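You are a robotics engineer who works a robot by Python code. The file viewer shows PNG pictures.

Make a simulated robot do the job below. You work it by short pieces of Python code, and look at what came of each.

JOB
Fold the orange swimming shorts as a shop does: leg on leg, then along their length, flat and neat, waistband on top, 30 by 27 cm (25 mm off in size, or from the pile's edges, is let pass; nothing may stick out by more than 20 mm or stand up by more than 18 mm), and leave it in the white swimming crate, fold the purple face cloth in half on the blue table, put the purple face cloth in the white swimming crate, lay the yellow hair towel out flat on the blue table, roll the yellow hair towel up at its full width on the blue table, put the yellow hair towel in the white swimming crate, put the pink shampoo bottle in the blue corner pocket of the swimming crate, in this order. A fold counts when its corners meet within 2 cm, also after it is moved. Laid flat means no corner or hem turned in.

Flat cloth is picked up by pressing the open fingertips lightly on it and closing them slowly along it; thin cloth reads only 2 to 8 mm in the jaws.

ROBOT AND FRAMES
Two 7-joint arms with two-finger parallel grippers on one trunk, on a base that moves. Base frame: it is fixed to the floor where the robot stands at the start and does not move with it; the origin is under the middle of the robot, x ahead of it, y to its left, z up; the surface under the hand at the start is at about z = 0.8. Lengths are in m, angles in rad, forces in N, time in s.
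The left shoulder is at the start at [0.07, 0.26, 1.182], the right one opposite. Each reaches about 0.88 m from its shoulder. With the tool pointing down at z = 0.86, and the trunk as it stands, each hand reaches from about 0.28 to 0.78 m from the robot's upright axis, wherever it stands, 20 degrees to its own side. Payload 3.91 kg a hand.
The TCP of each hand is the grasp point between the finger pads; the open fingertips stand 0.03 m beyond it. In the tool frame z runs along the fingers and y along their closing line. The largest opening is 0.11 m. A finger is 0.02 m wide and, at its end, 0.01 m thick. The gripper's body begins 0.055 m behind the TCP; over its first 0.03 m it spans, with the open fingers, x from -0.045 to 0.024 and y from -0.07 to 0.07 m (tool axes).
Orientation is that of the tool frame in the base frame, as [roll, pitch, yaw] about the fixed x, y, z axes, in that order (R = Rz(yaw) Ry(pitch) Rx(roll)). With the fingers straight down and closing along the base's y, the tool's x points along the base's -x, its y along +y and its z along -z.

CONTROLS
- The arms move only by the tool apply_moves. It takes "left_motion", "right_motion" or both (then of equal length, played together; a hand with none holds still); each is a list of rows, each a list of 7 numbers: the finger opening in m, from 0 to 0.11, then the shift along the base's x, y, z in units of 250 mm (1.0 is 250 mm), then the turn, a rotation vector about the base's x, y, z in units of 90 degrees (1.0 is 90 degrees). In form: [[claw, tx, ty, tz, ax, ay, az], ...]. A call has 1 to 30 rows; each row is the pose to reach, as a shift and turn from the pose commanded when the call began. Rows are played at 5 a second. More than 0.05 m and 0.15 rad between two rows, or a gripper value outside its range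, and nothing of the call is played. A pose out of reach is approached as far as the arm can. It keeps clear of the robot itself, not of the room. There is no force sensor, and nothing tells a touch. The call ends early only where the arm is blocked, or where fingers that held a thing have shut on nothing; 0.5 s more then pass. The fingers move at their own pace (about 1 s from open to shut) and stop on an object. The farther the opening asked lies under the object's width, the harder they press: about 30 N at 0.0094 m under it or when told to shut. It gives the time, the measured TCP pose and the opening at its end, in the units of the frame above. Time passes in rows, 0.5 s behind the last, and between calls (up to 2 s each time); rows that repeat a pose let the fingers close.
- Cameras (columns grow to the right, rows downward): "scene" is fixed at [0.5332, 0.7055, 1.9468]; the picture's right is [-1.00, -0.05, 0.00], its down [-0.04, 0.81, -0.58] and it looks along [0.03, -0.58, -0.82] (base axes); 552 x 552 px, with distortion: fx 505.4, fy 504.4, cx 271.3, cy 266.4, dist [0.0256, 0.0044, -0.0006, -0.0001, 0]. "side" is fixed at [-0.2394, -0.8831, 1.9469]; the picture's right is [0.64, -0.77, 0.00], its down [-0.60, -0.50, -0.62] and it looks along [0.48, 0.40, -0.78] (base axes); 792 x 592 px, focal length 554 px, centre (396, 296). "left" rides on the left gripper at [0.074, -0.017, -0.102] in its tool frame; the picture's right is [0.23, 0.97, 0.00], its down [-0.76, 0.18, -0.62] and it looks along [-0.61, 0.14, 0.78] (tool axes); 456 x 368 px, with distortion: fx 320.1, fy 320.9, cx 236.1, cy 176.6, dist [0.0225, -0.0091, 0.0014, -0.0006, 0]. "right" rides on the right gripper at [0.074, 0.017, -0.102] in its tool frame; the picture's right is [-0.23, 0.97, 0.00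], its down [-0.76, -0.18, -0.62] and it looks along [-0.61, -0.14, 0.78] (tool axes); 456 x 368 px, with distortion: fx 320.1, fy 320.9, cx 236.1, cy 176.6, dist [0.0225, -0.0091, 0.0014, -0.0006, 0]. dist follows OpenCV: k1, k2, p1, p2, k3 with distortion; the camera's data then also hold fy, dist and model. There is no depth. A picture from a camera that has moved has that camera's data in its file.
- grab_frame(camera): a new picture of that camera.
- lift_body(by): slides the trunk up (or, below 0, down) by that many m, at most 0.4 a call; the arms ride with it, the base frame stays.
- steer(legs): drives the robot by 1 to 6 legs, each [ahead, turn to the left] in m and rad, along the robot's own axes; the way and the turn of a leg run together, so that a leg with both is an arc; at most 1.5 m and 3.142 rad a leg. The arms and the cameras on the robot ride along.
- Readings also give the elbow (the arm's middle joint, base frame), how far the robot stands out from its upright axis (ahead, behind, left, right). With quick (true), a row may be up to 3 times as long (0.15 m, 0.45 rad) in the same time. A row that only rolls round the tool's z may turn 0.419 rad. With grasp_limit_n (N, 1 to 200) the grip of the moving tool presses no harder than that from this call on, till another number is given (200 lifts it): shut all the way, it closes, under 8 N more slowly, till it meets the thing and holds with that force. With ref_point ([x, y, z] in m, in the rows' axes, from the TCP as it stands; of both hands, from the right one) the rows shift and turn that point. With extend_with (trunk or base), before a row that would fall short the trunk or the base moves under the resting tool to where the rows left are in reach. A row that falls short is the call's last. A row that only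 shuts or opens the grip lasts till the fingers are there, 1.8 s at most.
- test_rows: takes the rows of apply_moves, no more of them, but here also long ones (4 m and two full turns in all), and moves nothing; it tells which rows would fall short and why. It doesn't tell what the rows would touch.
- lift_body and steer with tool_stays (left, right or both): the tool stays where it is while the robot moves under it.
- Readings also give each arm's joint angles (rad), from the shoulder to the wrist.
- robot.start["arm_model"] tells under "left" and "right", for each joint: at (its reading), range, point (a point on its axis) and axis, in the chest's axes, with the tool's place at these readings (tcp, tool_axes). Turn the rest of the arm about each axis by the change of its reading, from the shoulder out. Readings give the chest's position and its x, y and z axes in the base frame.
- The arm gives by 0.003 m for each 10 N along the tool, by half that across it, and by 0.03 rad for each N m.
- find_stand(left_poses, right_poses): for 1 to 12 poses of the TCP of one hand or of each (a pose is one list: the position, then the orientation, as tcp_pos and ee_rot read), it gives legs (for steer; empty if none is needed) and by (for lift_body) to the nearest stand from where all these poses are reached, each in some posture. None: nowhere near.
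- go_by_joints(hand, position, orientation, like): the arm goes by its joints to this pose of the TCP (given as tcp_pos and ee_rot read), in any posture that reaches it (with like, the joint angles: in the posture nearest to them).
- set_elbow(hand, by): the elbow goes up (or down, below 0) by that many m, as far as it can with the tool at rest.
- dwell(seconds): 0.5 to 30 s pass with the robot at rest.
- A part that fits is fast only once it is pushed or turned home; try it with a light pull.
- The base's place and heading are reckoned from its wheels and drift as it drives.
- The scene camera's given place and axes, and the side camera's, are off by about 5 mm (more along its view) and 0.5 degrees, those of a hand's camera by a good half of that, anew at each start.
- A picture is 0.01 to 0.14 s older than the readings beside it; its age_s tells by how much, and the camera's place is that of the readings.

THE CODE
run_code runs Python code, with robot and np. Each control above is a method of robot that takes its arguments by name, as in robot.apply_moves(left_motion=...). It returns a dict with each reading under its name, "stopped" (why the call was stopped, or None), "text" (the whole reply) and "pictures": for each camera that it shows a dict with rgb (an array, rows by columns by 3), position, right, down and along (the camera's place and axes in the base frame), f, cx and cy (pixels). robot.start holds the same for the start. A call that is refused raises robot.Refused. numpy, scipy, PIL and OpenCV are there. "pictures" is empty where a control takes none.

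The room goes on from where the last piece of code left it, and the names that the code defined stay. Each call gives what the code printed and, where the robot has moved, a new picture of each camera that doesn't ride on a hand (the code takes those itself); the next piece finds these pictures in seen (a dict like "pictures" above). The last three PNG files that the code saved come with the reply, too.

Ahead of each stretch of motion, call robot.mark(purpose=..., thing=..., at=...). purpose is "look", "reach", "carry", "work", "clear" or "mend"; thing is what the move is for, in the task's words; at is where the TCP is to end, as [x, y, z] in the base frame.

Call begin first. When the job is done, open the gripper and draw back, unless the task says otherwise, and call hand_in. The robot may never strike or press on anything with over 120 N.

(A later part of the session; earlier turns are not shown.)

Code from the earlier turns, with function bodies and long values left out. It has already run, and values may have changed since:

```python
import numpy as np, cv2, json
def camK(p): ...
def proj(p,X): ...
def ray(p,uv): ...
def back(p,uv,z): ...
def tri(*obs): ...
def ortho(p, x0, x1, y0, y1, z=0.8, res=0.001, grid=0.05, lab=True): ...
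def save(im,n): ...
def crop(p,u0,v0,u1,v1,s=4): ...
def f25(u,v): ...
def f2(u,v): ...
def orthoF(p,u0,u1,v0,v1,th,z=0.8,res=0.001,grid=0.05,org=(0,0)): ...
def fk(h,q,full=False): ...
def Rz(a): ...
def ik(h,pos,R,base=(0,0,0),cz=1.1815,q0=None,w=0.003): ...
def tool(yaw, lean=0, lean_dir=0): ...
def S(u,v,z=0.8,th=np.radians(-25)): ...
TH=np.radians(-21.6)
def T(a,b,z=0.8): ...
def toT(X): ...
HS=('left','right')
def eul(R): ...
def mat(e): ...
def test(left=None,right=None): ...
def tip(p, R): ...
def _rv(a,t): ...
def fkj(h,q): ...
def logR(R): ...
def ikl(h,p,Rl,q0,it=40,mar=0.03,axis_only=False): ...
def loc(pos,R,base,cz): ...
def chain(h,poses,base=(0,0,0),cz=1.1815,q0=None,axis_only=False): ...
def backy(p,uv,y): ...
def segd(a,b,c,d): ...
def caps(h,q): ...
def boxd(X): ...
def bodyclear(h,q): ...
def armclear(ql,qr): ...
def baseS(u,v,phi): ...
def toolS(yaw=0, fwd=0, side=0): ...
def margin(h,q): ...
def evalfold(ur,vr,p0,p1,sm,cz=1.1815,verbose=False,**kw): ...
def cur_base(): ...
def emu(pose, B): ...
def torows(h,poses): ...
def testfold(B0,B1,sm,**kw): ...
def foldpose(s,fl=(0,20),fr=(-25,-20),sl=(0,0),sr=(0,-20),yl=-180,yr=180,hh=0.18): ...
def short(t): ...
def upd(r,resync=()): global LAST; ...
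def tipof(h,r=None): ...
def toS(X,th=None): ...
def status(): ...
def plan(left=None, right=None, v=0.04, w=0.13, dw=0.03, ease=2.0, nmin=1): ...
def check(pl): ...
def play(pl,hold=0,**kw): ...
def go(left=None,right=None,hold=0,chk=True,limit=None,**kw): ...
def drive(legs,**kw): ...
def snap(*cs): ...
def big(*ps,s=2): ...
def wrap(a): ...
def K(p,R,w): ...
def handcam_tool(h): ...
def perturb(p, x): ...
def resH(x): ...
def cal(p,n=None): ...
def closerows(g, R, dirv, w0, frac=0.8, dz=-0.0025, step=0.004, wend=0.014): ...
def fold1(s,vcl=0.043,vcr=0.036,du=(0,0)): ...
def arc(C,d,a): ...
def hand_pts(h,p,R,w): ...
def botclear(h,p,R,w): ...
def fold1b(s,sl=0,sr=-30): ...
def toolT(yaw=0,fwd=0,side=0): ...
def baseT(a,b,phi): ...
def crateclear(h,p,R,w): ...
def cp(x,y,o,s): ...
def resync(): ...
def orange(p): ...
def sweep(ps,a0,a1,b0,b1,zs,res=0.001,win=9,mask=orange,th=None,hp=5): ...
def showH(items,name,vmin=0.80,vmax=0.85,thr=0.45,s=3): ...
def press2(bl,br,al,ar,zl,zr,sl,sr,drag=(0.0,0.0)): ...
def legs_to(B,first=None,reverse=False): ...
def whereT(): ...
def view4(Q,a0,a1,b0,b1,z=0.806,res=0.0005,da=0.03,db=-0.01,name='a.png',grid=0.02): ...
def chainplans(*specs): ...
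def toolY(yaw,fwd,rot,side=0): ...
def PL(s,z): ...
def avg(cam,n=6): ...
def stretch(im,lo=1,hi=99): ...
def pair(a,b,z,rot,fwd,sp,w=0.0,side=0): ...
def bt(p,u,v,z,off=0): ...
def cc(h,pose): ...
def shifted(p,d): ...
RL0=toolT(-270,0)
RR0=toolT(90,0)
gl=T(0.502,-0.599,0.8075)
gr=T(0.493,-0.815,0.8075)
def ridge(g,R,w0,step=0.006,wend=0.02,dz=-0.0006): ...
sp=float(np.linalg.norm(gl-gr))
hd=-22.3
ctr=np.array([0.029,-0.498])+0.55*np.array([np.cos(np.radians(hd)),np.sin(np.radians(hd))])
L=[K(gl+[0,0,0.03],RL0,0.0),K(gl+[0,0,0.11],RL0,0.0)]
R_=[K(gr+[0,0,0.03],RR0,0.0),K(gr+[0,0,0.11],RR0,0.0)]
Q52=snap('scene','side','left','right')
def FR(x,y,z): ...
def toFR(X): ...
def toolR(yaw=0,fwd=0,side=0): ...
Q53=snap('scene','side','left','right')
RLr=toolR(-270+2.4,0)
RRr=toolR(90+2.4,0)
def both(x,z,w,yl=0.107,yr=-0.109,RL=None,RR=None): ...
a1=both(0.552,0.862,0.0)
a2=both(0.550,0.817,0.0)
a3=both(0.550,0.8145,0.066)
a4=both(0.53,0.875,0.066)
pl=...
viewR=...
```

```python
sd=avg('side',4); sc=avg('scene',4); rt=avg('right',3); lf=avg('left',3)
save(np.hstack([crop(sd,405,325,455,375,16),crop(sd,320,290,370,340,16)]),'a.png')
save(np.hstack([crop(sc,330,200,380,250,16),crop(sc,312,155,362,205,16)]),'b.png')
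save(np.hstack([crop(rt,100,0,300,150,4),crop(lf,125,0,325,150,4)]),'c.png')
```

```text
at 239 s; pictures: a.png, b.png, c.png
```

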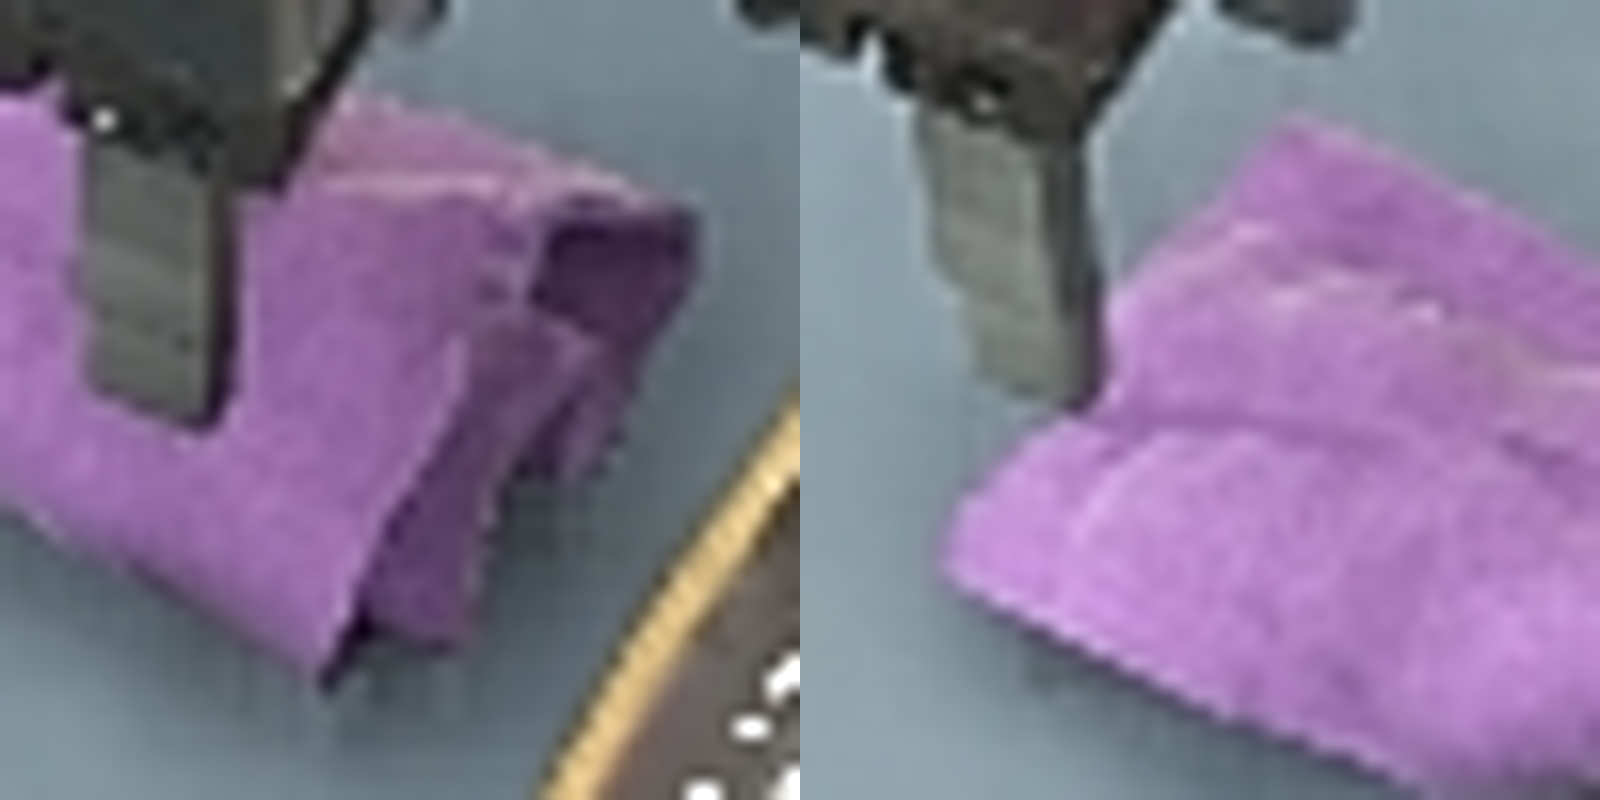

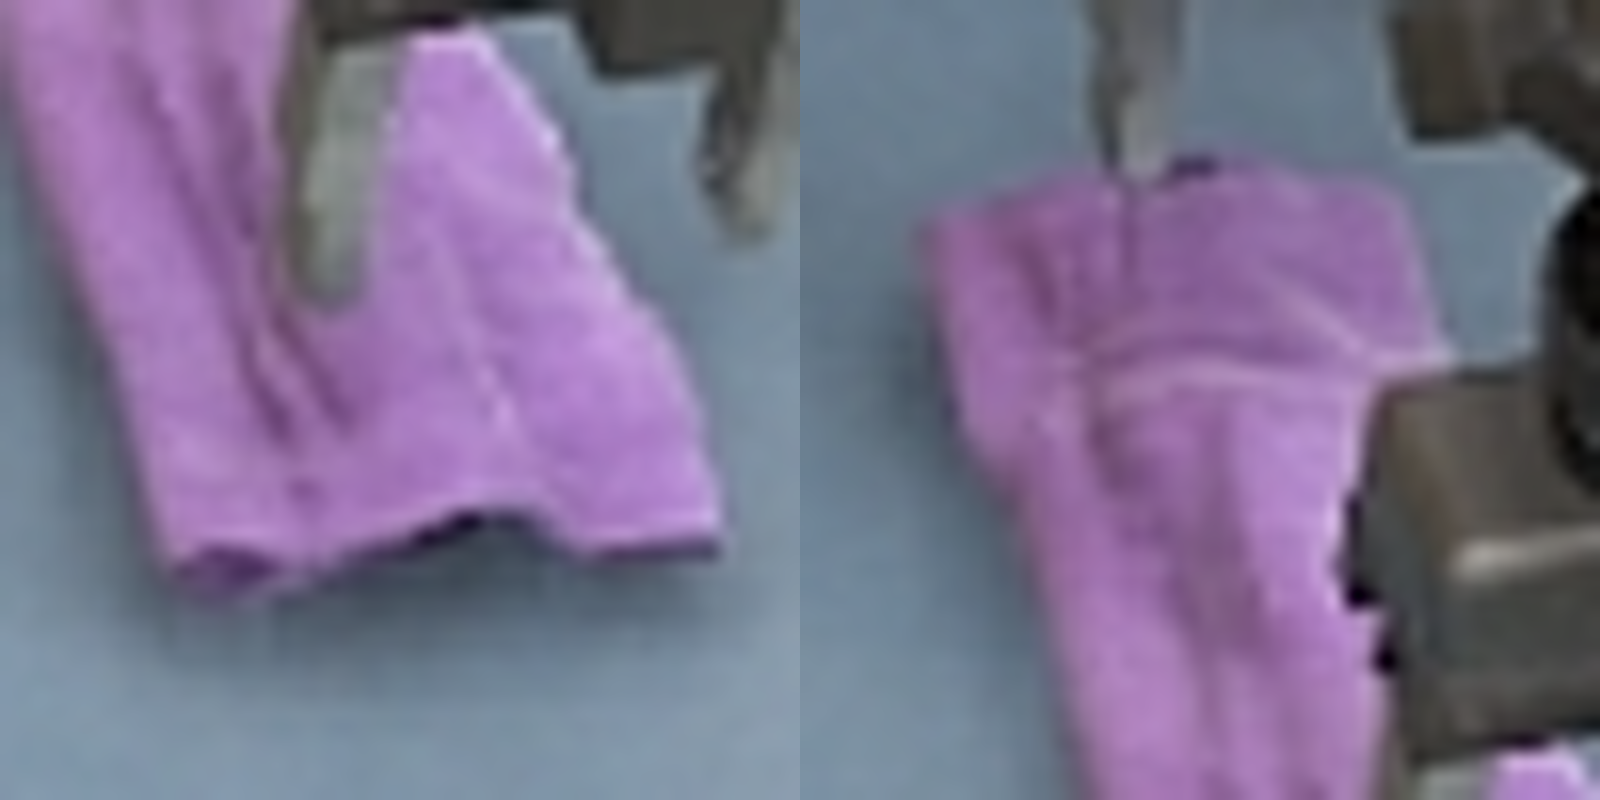

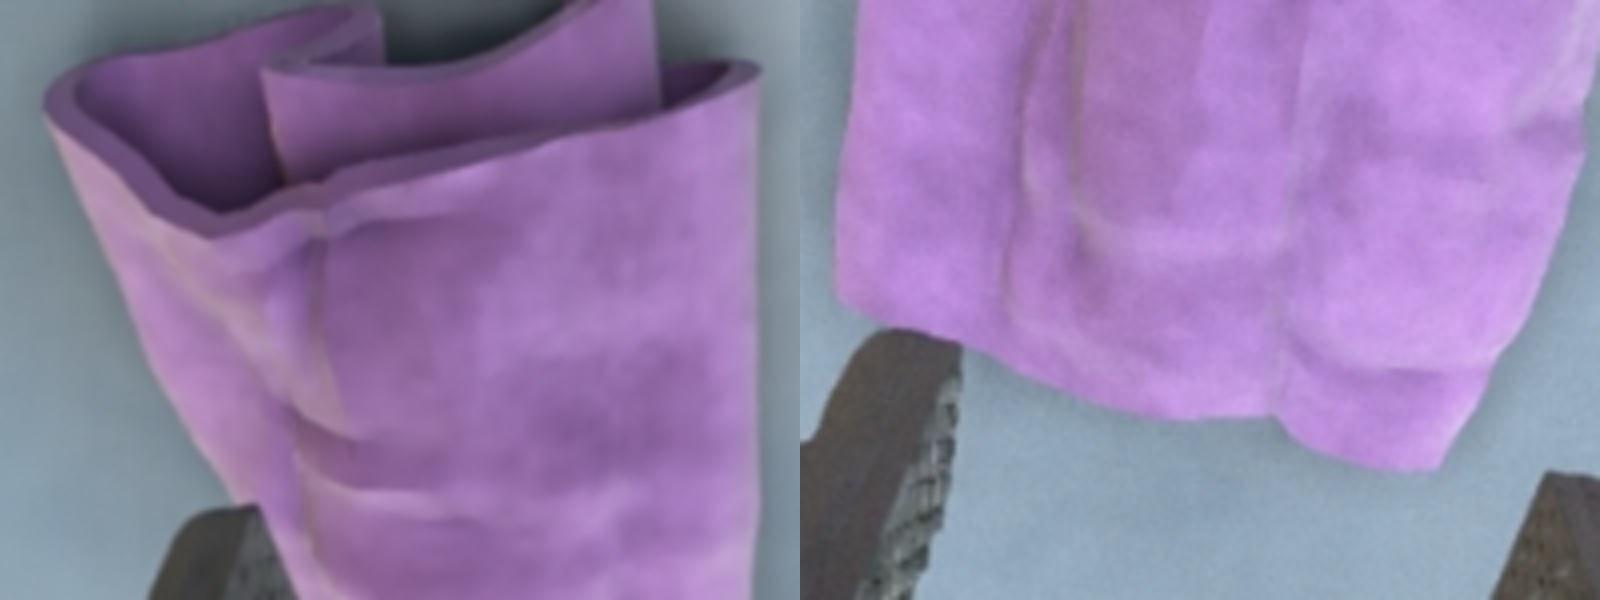

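```python
d=(0.024,-0.004); S_,C_,R_c,L_c=shifted(sd,d),shifted(sc,d),cal(rt),cal(lf)
def tf(name,*obs):
    X,e=tri(*obs); print(name,toFR(X).round(4),np.round(e,4))
tf('top right corner',(S_,(405+325/16,325+685/16)),(R_c,(290,17)),(C_,(312+605/16,155+190/16)))
tf('lower right corner',(S_,(405+460/16,325+645/16)),(R_c,(262,-3)))
tf('crest right',(S_,(405+520/16,325+215/16)),(R_c,(153,56)))
tf('fold right',(S_,(405+695/16,325+215/16)),(R_c,(112,24)))
tf('top left corner',(S_,(320+145/16,290+565/16)),(L_c,(285,117)),(C_,(330+720/16,200+545/16)))
tf('valley left',(S_,(320+290/16,290+420/16)),(L_c,(244,104)),(C_,(330+580/16,200+555/16)))
tf('fold left',(S_,(320+495/16,290+120/16)),(L_c,(135,75)),(C_,(330+170/16,200+570/16)))
for z in (0.803,0.81): print(z,[toFR(back(R_c,p,z))[:2].round(4) for p in ((290,17),(289,60),(290,125),(264,10))],[toFR(back(L_c,p,z))[:2].round(4) for p in ((285,117),(298,90),(315,55),(321,35))])
```

```text
top right corner [ 0.494 -0.135  0.808] [0.007 0.003 0.005]
lower right corner [ 0.508 -0.147  0.805] [0.004 0.004]
crest right [ 0.58  -0.123  0.804] [0.007 0.007]
fold right [ 0.593 -0.147  0.81 ] [0.006 0.006]
top left corner [0.485 0.137 0.801] [0.004 0.004 0.001]
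valley left [0.516 0.135 0.803] [0.004 0.004 0.004]
fold left [0.588 0.134 0.806] [0.006 0.006 0.001]
0.803 [array([ 0.493, -0.137]), array([ 0.496, -0.112]), array([ 0.499, -0.065]), array([ 0.508, -0.143])] [array([0.486, 0.132]), array([0.485, 0.111]), array([0.484, 0.086]), array([0.485, 0.074])]
0.81 [array([ 0.494, -0.138]), array([ 0.497, -0.115]), array([ 0.5 , -0.07]), array([ 0.508, -0.144])] [array([0.489, 0.129]), array([0.487, 0.108]), array([0.486, 0.085]), array([0.487, 0.073])]
at 239 s; pictures: none, as the robot has not moved
```

```python
RL6=toolR(-270,6); RR6=toolR(90,6); w=0.04
xl,xr=0.486-0.001-w/2,0.496-0.0025-w/2; yl,yr=0.111,-0.115
def two(dx,z,w=w,RL=RL6,RR=RR6): return [K(FR(xl+dx,yl,z),RL,w)],[K(FR(xr+dx,yr,z),RR,w)]
s=[two(0,0.832),two(0,0.8038),two(-0.036,0.8036),two(-0.036,0.818),two(-0.012,0.838)]
pl=chainplans((s[0][0],s[0][1],dict(v=0.024,dw=0.015,ease=1)),(s[1][0],s[1][1],dict(v=0.01,ease=1)),(s[2][0],s[2][1],dict(v=0.008,ease=1)),(s[3][0]+s[4][0],s[3][1]+s[4][1],dict(v=0.013,ease=1)))
if check(pl):
    robot.mark(purpose='mend',thing='purple face cloth',at=[float(x) for x in s[2][1][0][0]])
    play(pl)
    Q55=snap('scene','side','left','right')
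    viewR(Q55,0.40,0.64,-0.2,0.2)
    save(big(Q55['left'],Q55['right']),'b.png')
    save(np.hstack([crop(Q55['side'],395,330,455,390,13),crop(Q55['scene'],335,195,395,255,13)]),'c.png')
```

```text
20 rows: every row is in reach
t 243.9 stopped None base [-0.1539, -0.4729, 0.189] chest z 1.1811
  left tcp [0.2727, -0.2777, 0.8677] err mm [-0.6  0.4 -0.1] rot err [-0.003 -0.003  0.001] w 0.0402 q [1.777, 0.223, -2.079, 1.868, -1.066, 0.166, -1.536]
  right tcp [0.3241, -0.498, 0.868] err mm [0.  0.5 0.2] rot err [-0.002 -0.002  0.003] w 0.0396 q [1.754, 0.237, -2.044, 1.834, -1.114, 0.166, 1.569]
at 244 s; pictures: scene, side, a.png, b.png, c.png
```

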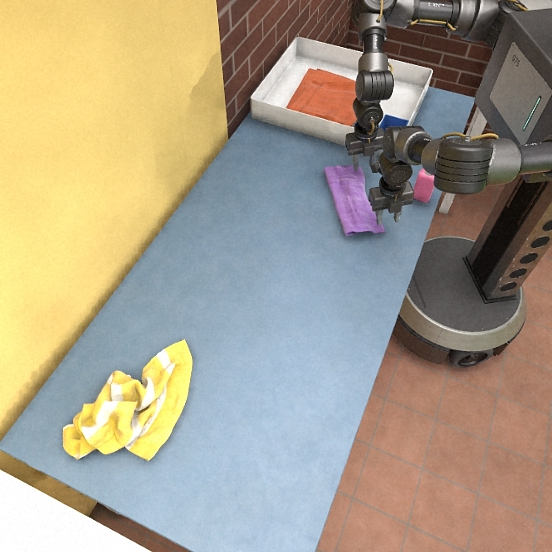

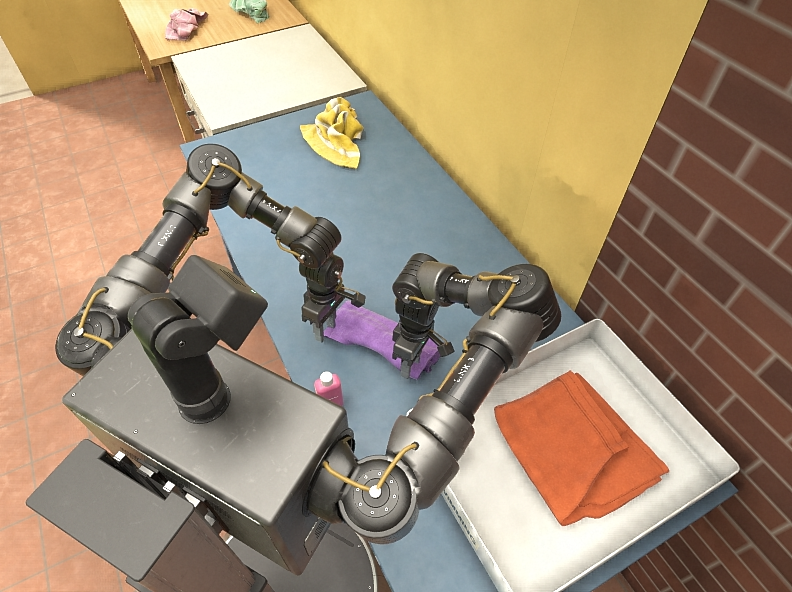

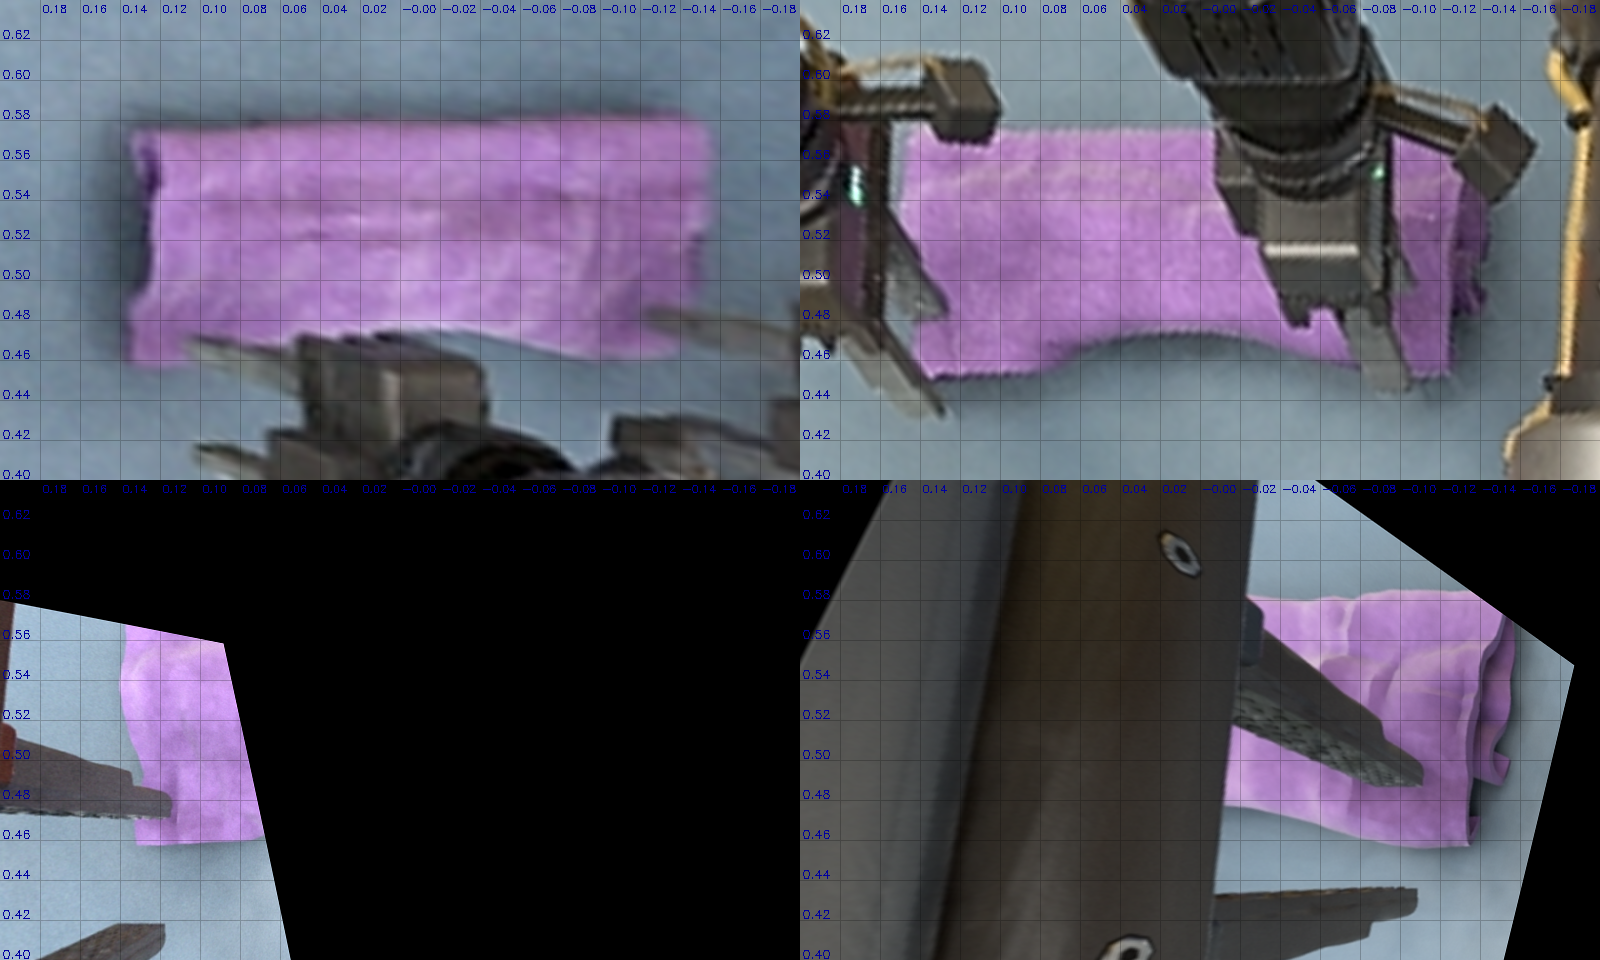

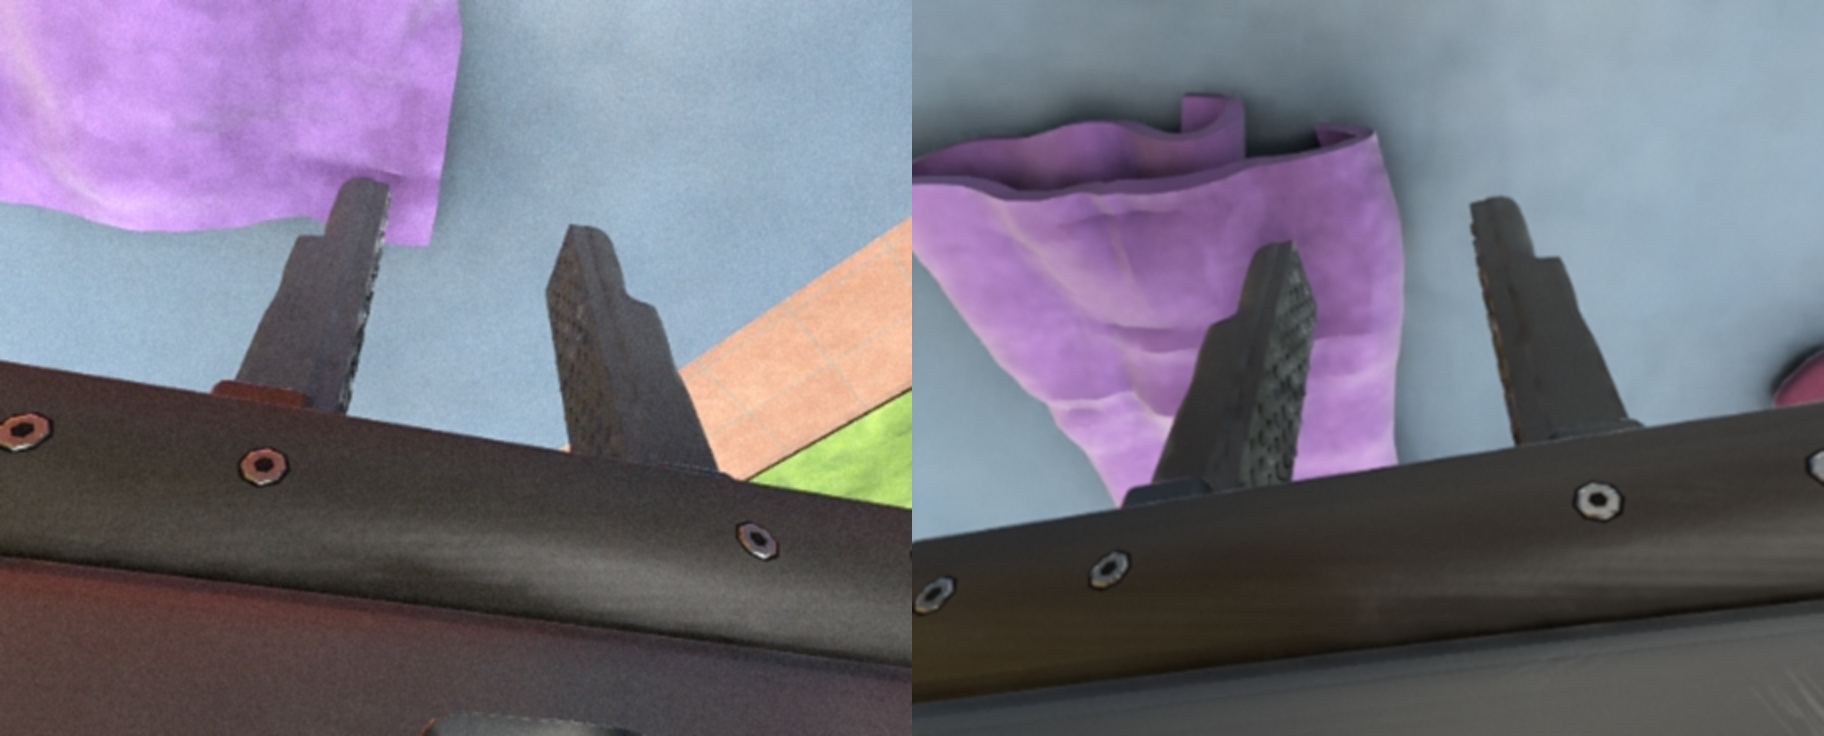

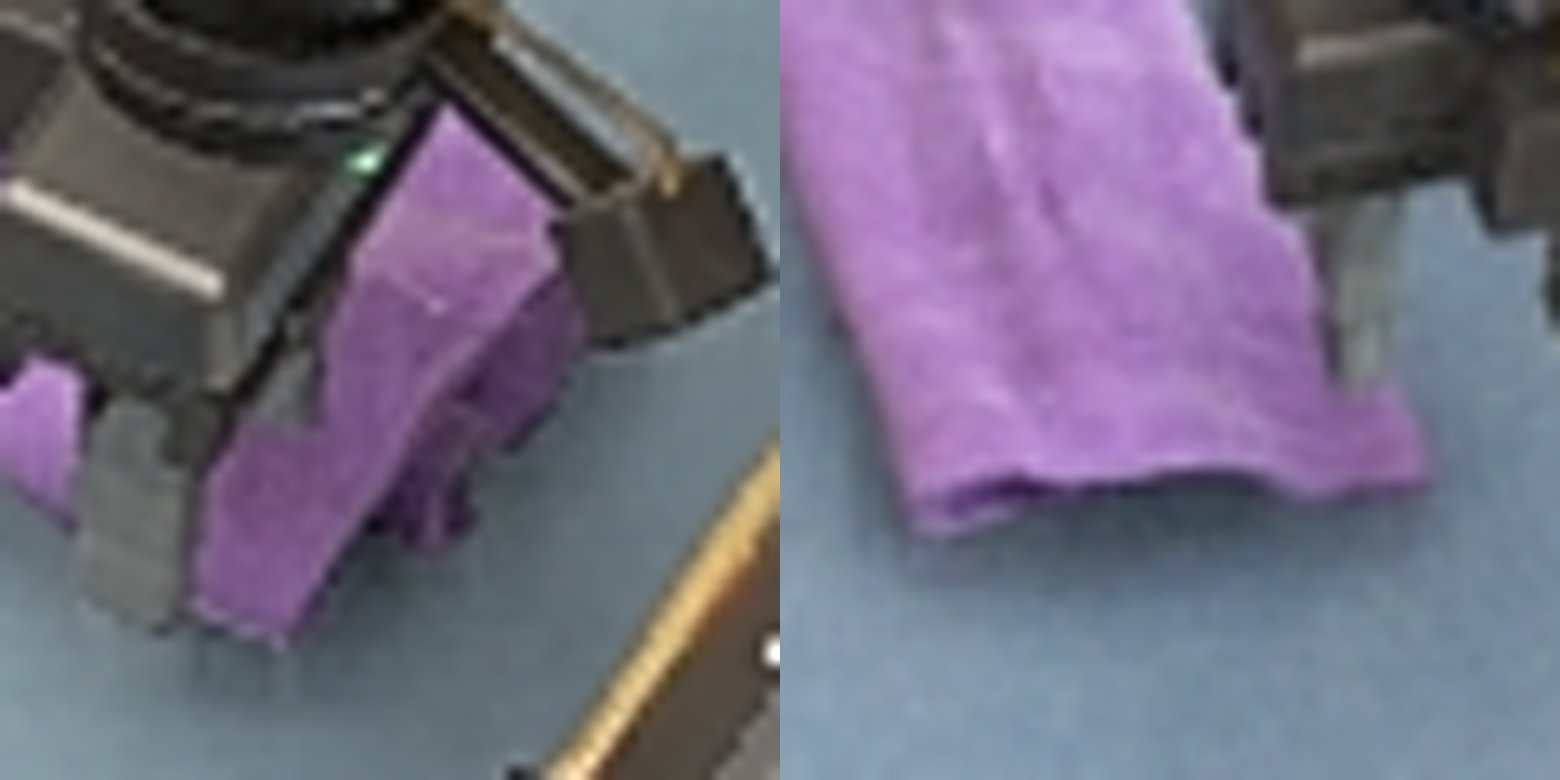

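```python
RL3=toolR(-270,3); RR3=toolR(90,3); dx=FR(1,0,0)-FR(0,0,0)
wl,wr=0.037,0.034
gl=FR(0.486-wl/2,0.121,0.8021); gr=FR(0.482-wr/2,-0.122,0.8021)
pl=chainplans(([K(gl+[0,0,0.018],RL3,wl),K(gl+[0,0,-0.0018],RL3,wl)],[K(gr+[0,0,0.018],RR3,wr),K(gr+[0,0,-0.0018],RR3,wr)],dict(v=0.011,ease=1.5)))
def edgeclose(g,R,dirv,w0,n=5,dz=-0.0024,wfin=0.004):
    ws=list(np.linspace(w0,0.014,n+1)[1:]); o=[K(np.array(g)+dirv*(w0-x)/2+[0,0,dz],R,x) for x in ws]
    return o+[K(np.array(g)+dirv*(w0-0.009)/2+[0,0,dz+0.0004],R,0.0),K(np.array(g)+dirv*(w0-wfin)/2+[0,0,dz+0.0008],R,0.0)]
pl['left']+=edgeclose(gl,RL3,dx,wl); pl['right']+=edgeclose(gr,RR3,dx,wr)
if check(pl):
    robot.mark(purpose='mend',thing='purple face cloth',at=[float(x) for x in pl['right'][-1][0]])
    play(pl)
    Q56=snap('left','right')
    save(big(Q56['left'],Q56['right']),'b.png')
```

```text
13 rows: every row is in reach
t 247.0 stopped None base [-0.1539, -0.4729, 0.189] chest z 1.182
  left tcp [0.2986, -0.2634, 0.8337] err mm [-1.7 -0.6  3.2] rot err [-0.001 -0.005 -0.   ] w 0.0051 q [1.721, 0.213, -2.145, 1.759, -1.014, 0.098, -1.628]
  right tcp [0.3404, -0.5019, 0.834] err mm [-1.6  0.4  3.5] rot err [-0.002 -0.     0.005] w 0.007 q [1.696, 0.232, -2.1, 1.77, -1.063, 0.08, 1.511]
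at 247 s; pictures: scene, side, b.png
```

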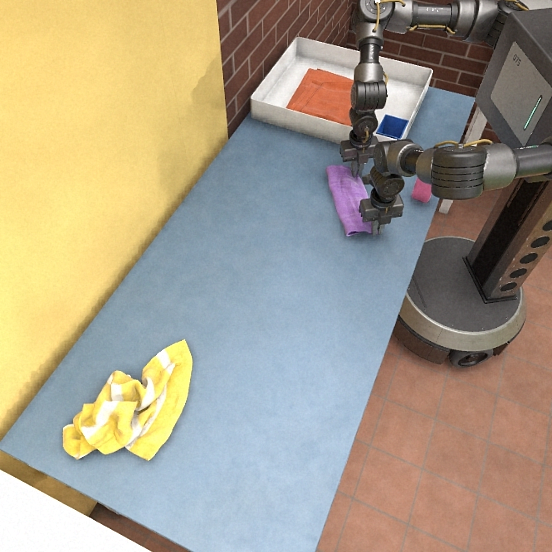

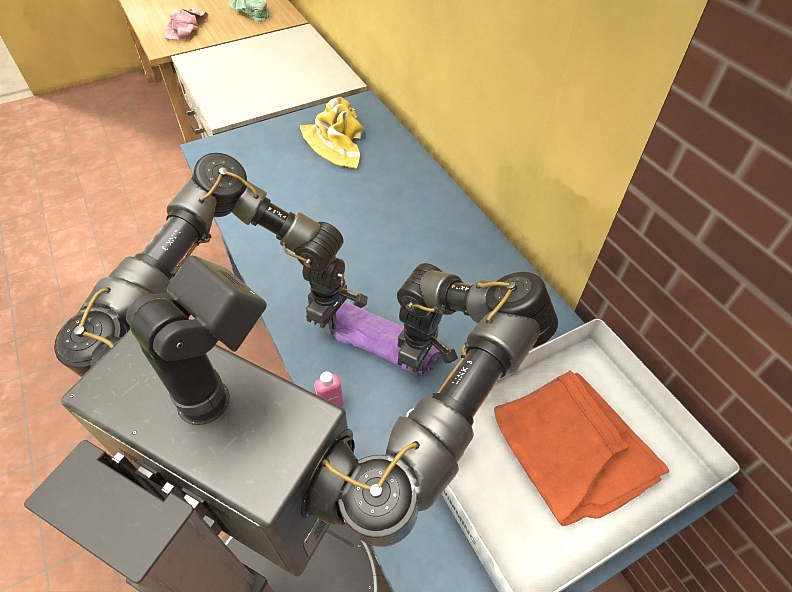

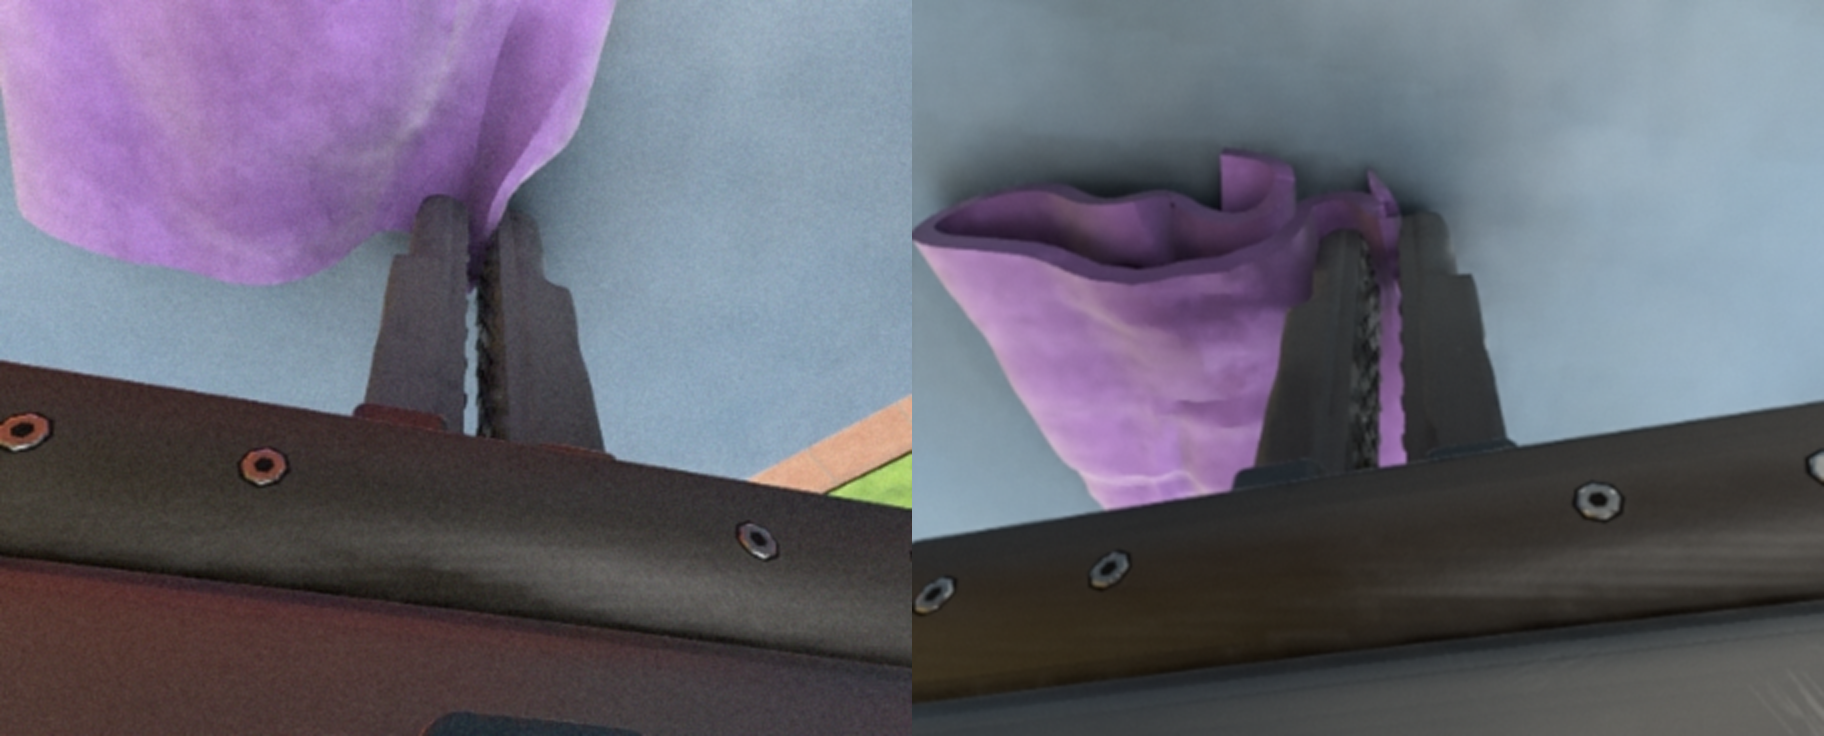

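```python
RLv=toolR(-270,0); RRv=toolR(90,0)
def two(xl,xr,z,w=0.0,RL=RLv,RR=RRv,yl=0.121,yr=-0.122): return [K(FR(xl,yl,z),RL,w)],[K(FR(xr,yr,z),RR,w)]
a,b=two(0.484,0.481,0.83),two(0.492,0.49,0.90)
robot.mark(purpose='mend',thing='purple face cloth',at=[float(x) for x in b[1][0][0]])
go(a[0]+b[0],a[1]+b[1],v=0.018,ease=1.5)
Q57=snap('scene','side','left','right')
save(big(Q57['left'],Q57['right']),'b.png')
save(np.hstack([crop(Q57['side'],310,280,470,400,5),cv2.resize(crop(Q57['scene'],310,140,430,260,5),(600,600))]),'c.png')
```

```text
8 rows: every row is in reach
t 249.3 stopped None base [-0.1539, -0.4728, 0.189] chest z 1.1812
  left tcp [0.3056, -0.2609, 0.9296] err mm [-1.   0.7 -0.4] rot err [-0.002 -0.002 -0.   ] w 0.0053 q [1.909, 0.258, -2.051, 1.871, -1.103, 0.201, -1.564]
  right tcp [0.3499, -0.5005, 0.9304] err mm [-0.4  0.2  0.4] rot err [-0.002 -0.002  0.003] w 0.007 q [1.892, 0.267, -2.018, 1.878, -1.141, 0.188, 1.581]
at 249 s; pictures: scene, side, b.png, c.png
```

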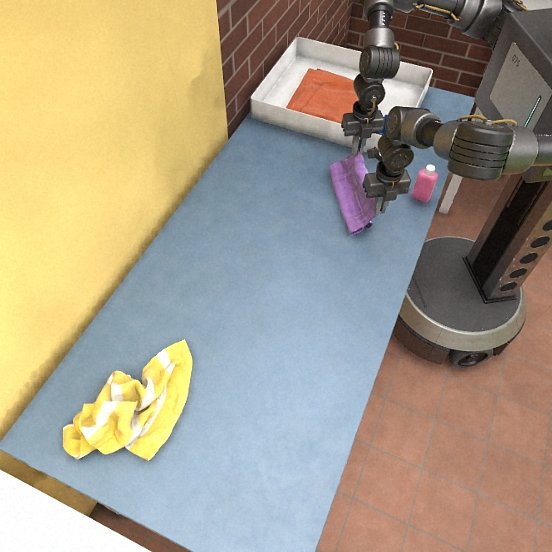

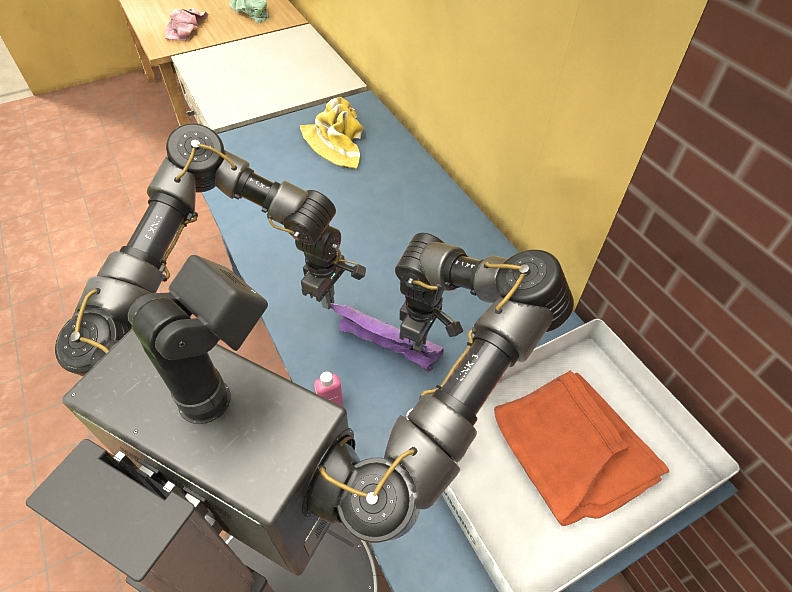

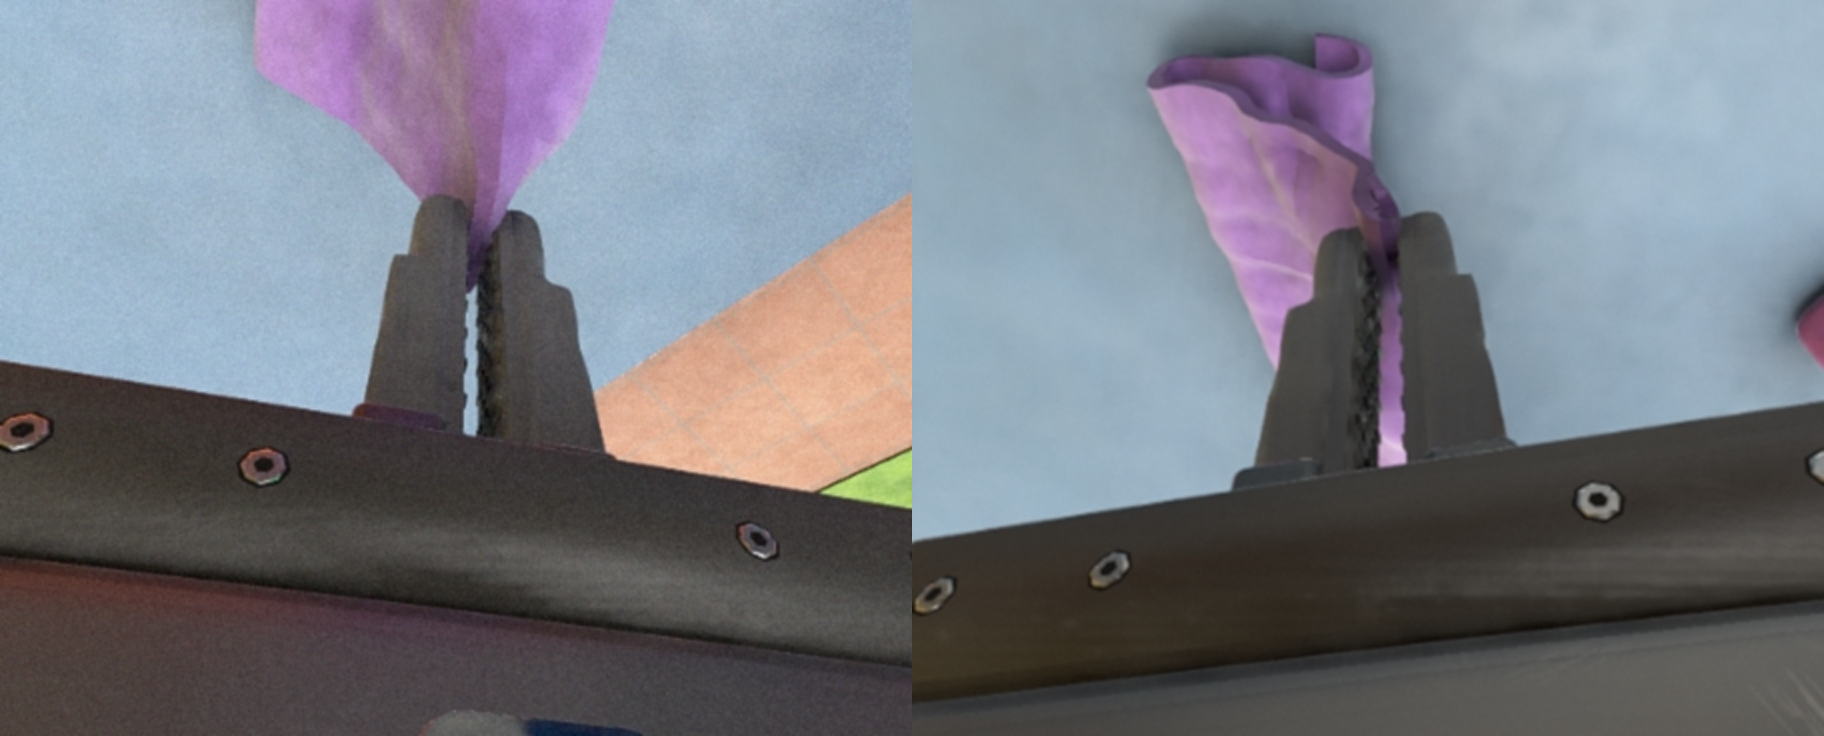

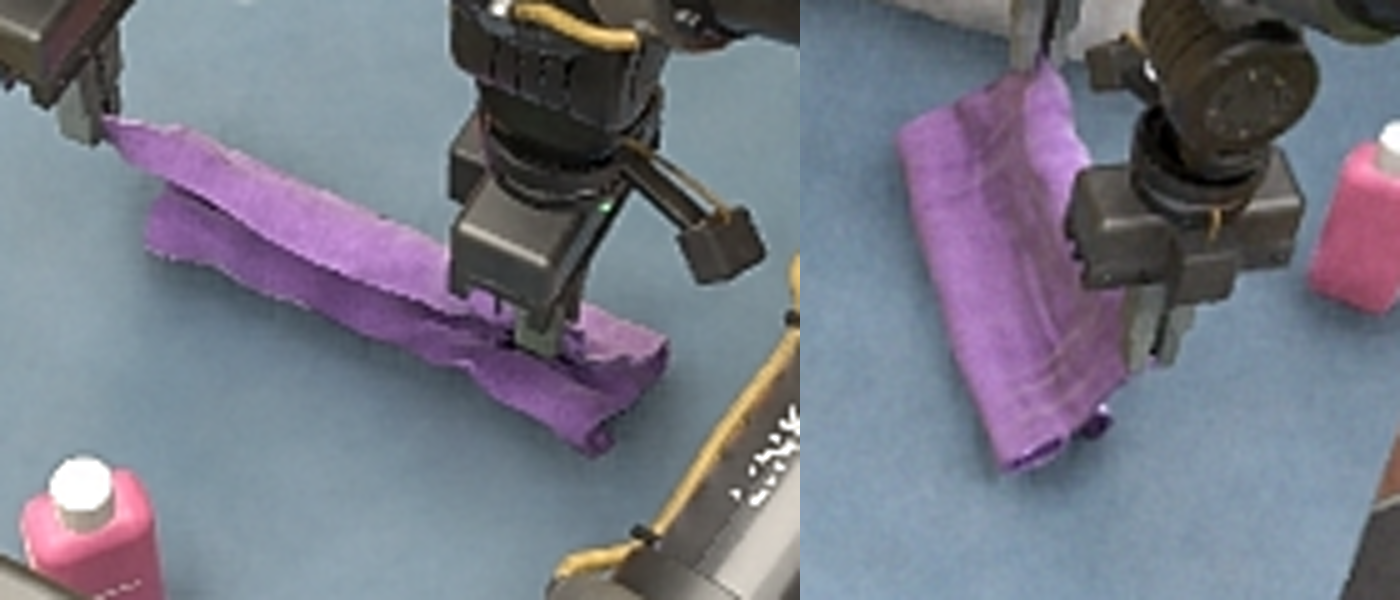

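```python
a,b=two(0.485,0.483,1.0),two(0.462,0.46,1.085)
robot.mark(purpose='mend',thing='purple face cloth',at=[float(x) for x in b[1][0][0]])
go(a[0]+b[0],a[1]+b[1],v=0.028,ease=1.5)
Q58=snap('scene','side','left','right')
save(big(Q58['left'],Q58['right']),'b.png')
save(np.hstack([crop(Q58['side'],290,250,470,400,5),crop(Q58['scene'],320,110,440,260,5)]),'c.png')
```

```text
9 rows: every row is in reach
t 251.7 stopped None base [-0.1539, -0.4728, 0.189] chest z 1.1818
  left tcp [0.2767, -0.2671, 1.1148] err mm [-0.4  0.1 -0.2] rot err [-0.002 -0.002 -0.   ] w 0.0053 q [2.293, 0.298, -1.923, 1.925, -1.208, 0.6, -1.529]
  right tcp [0.3207, -0.5065, 1.1144] err mm [-0.1 -0.3 -0.6] rot err [-0.003 -0.002  0.003] w 0.007 q [2.286, 0.304, -1.906, 1.936, -1.227, 0.595, 1.62]
at 254 s; pictures: scene, side, b.png, c.png
```

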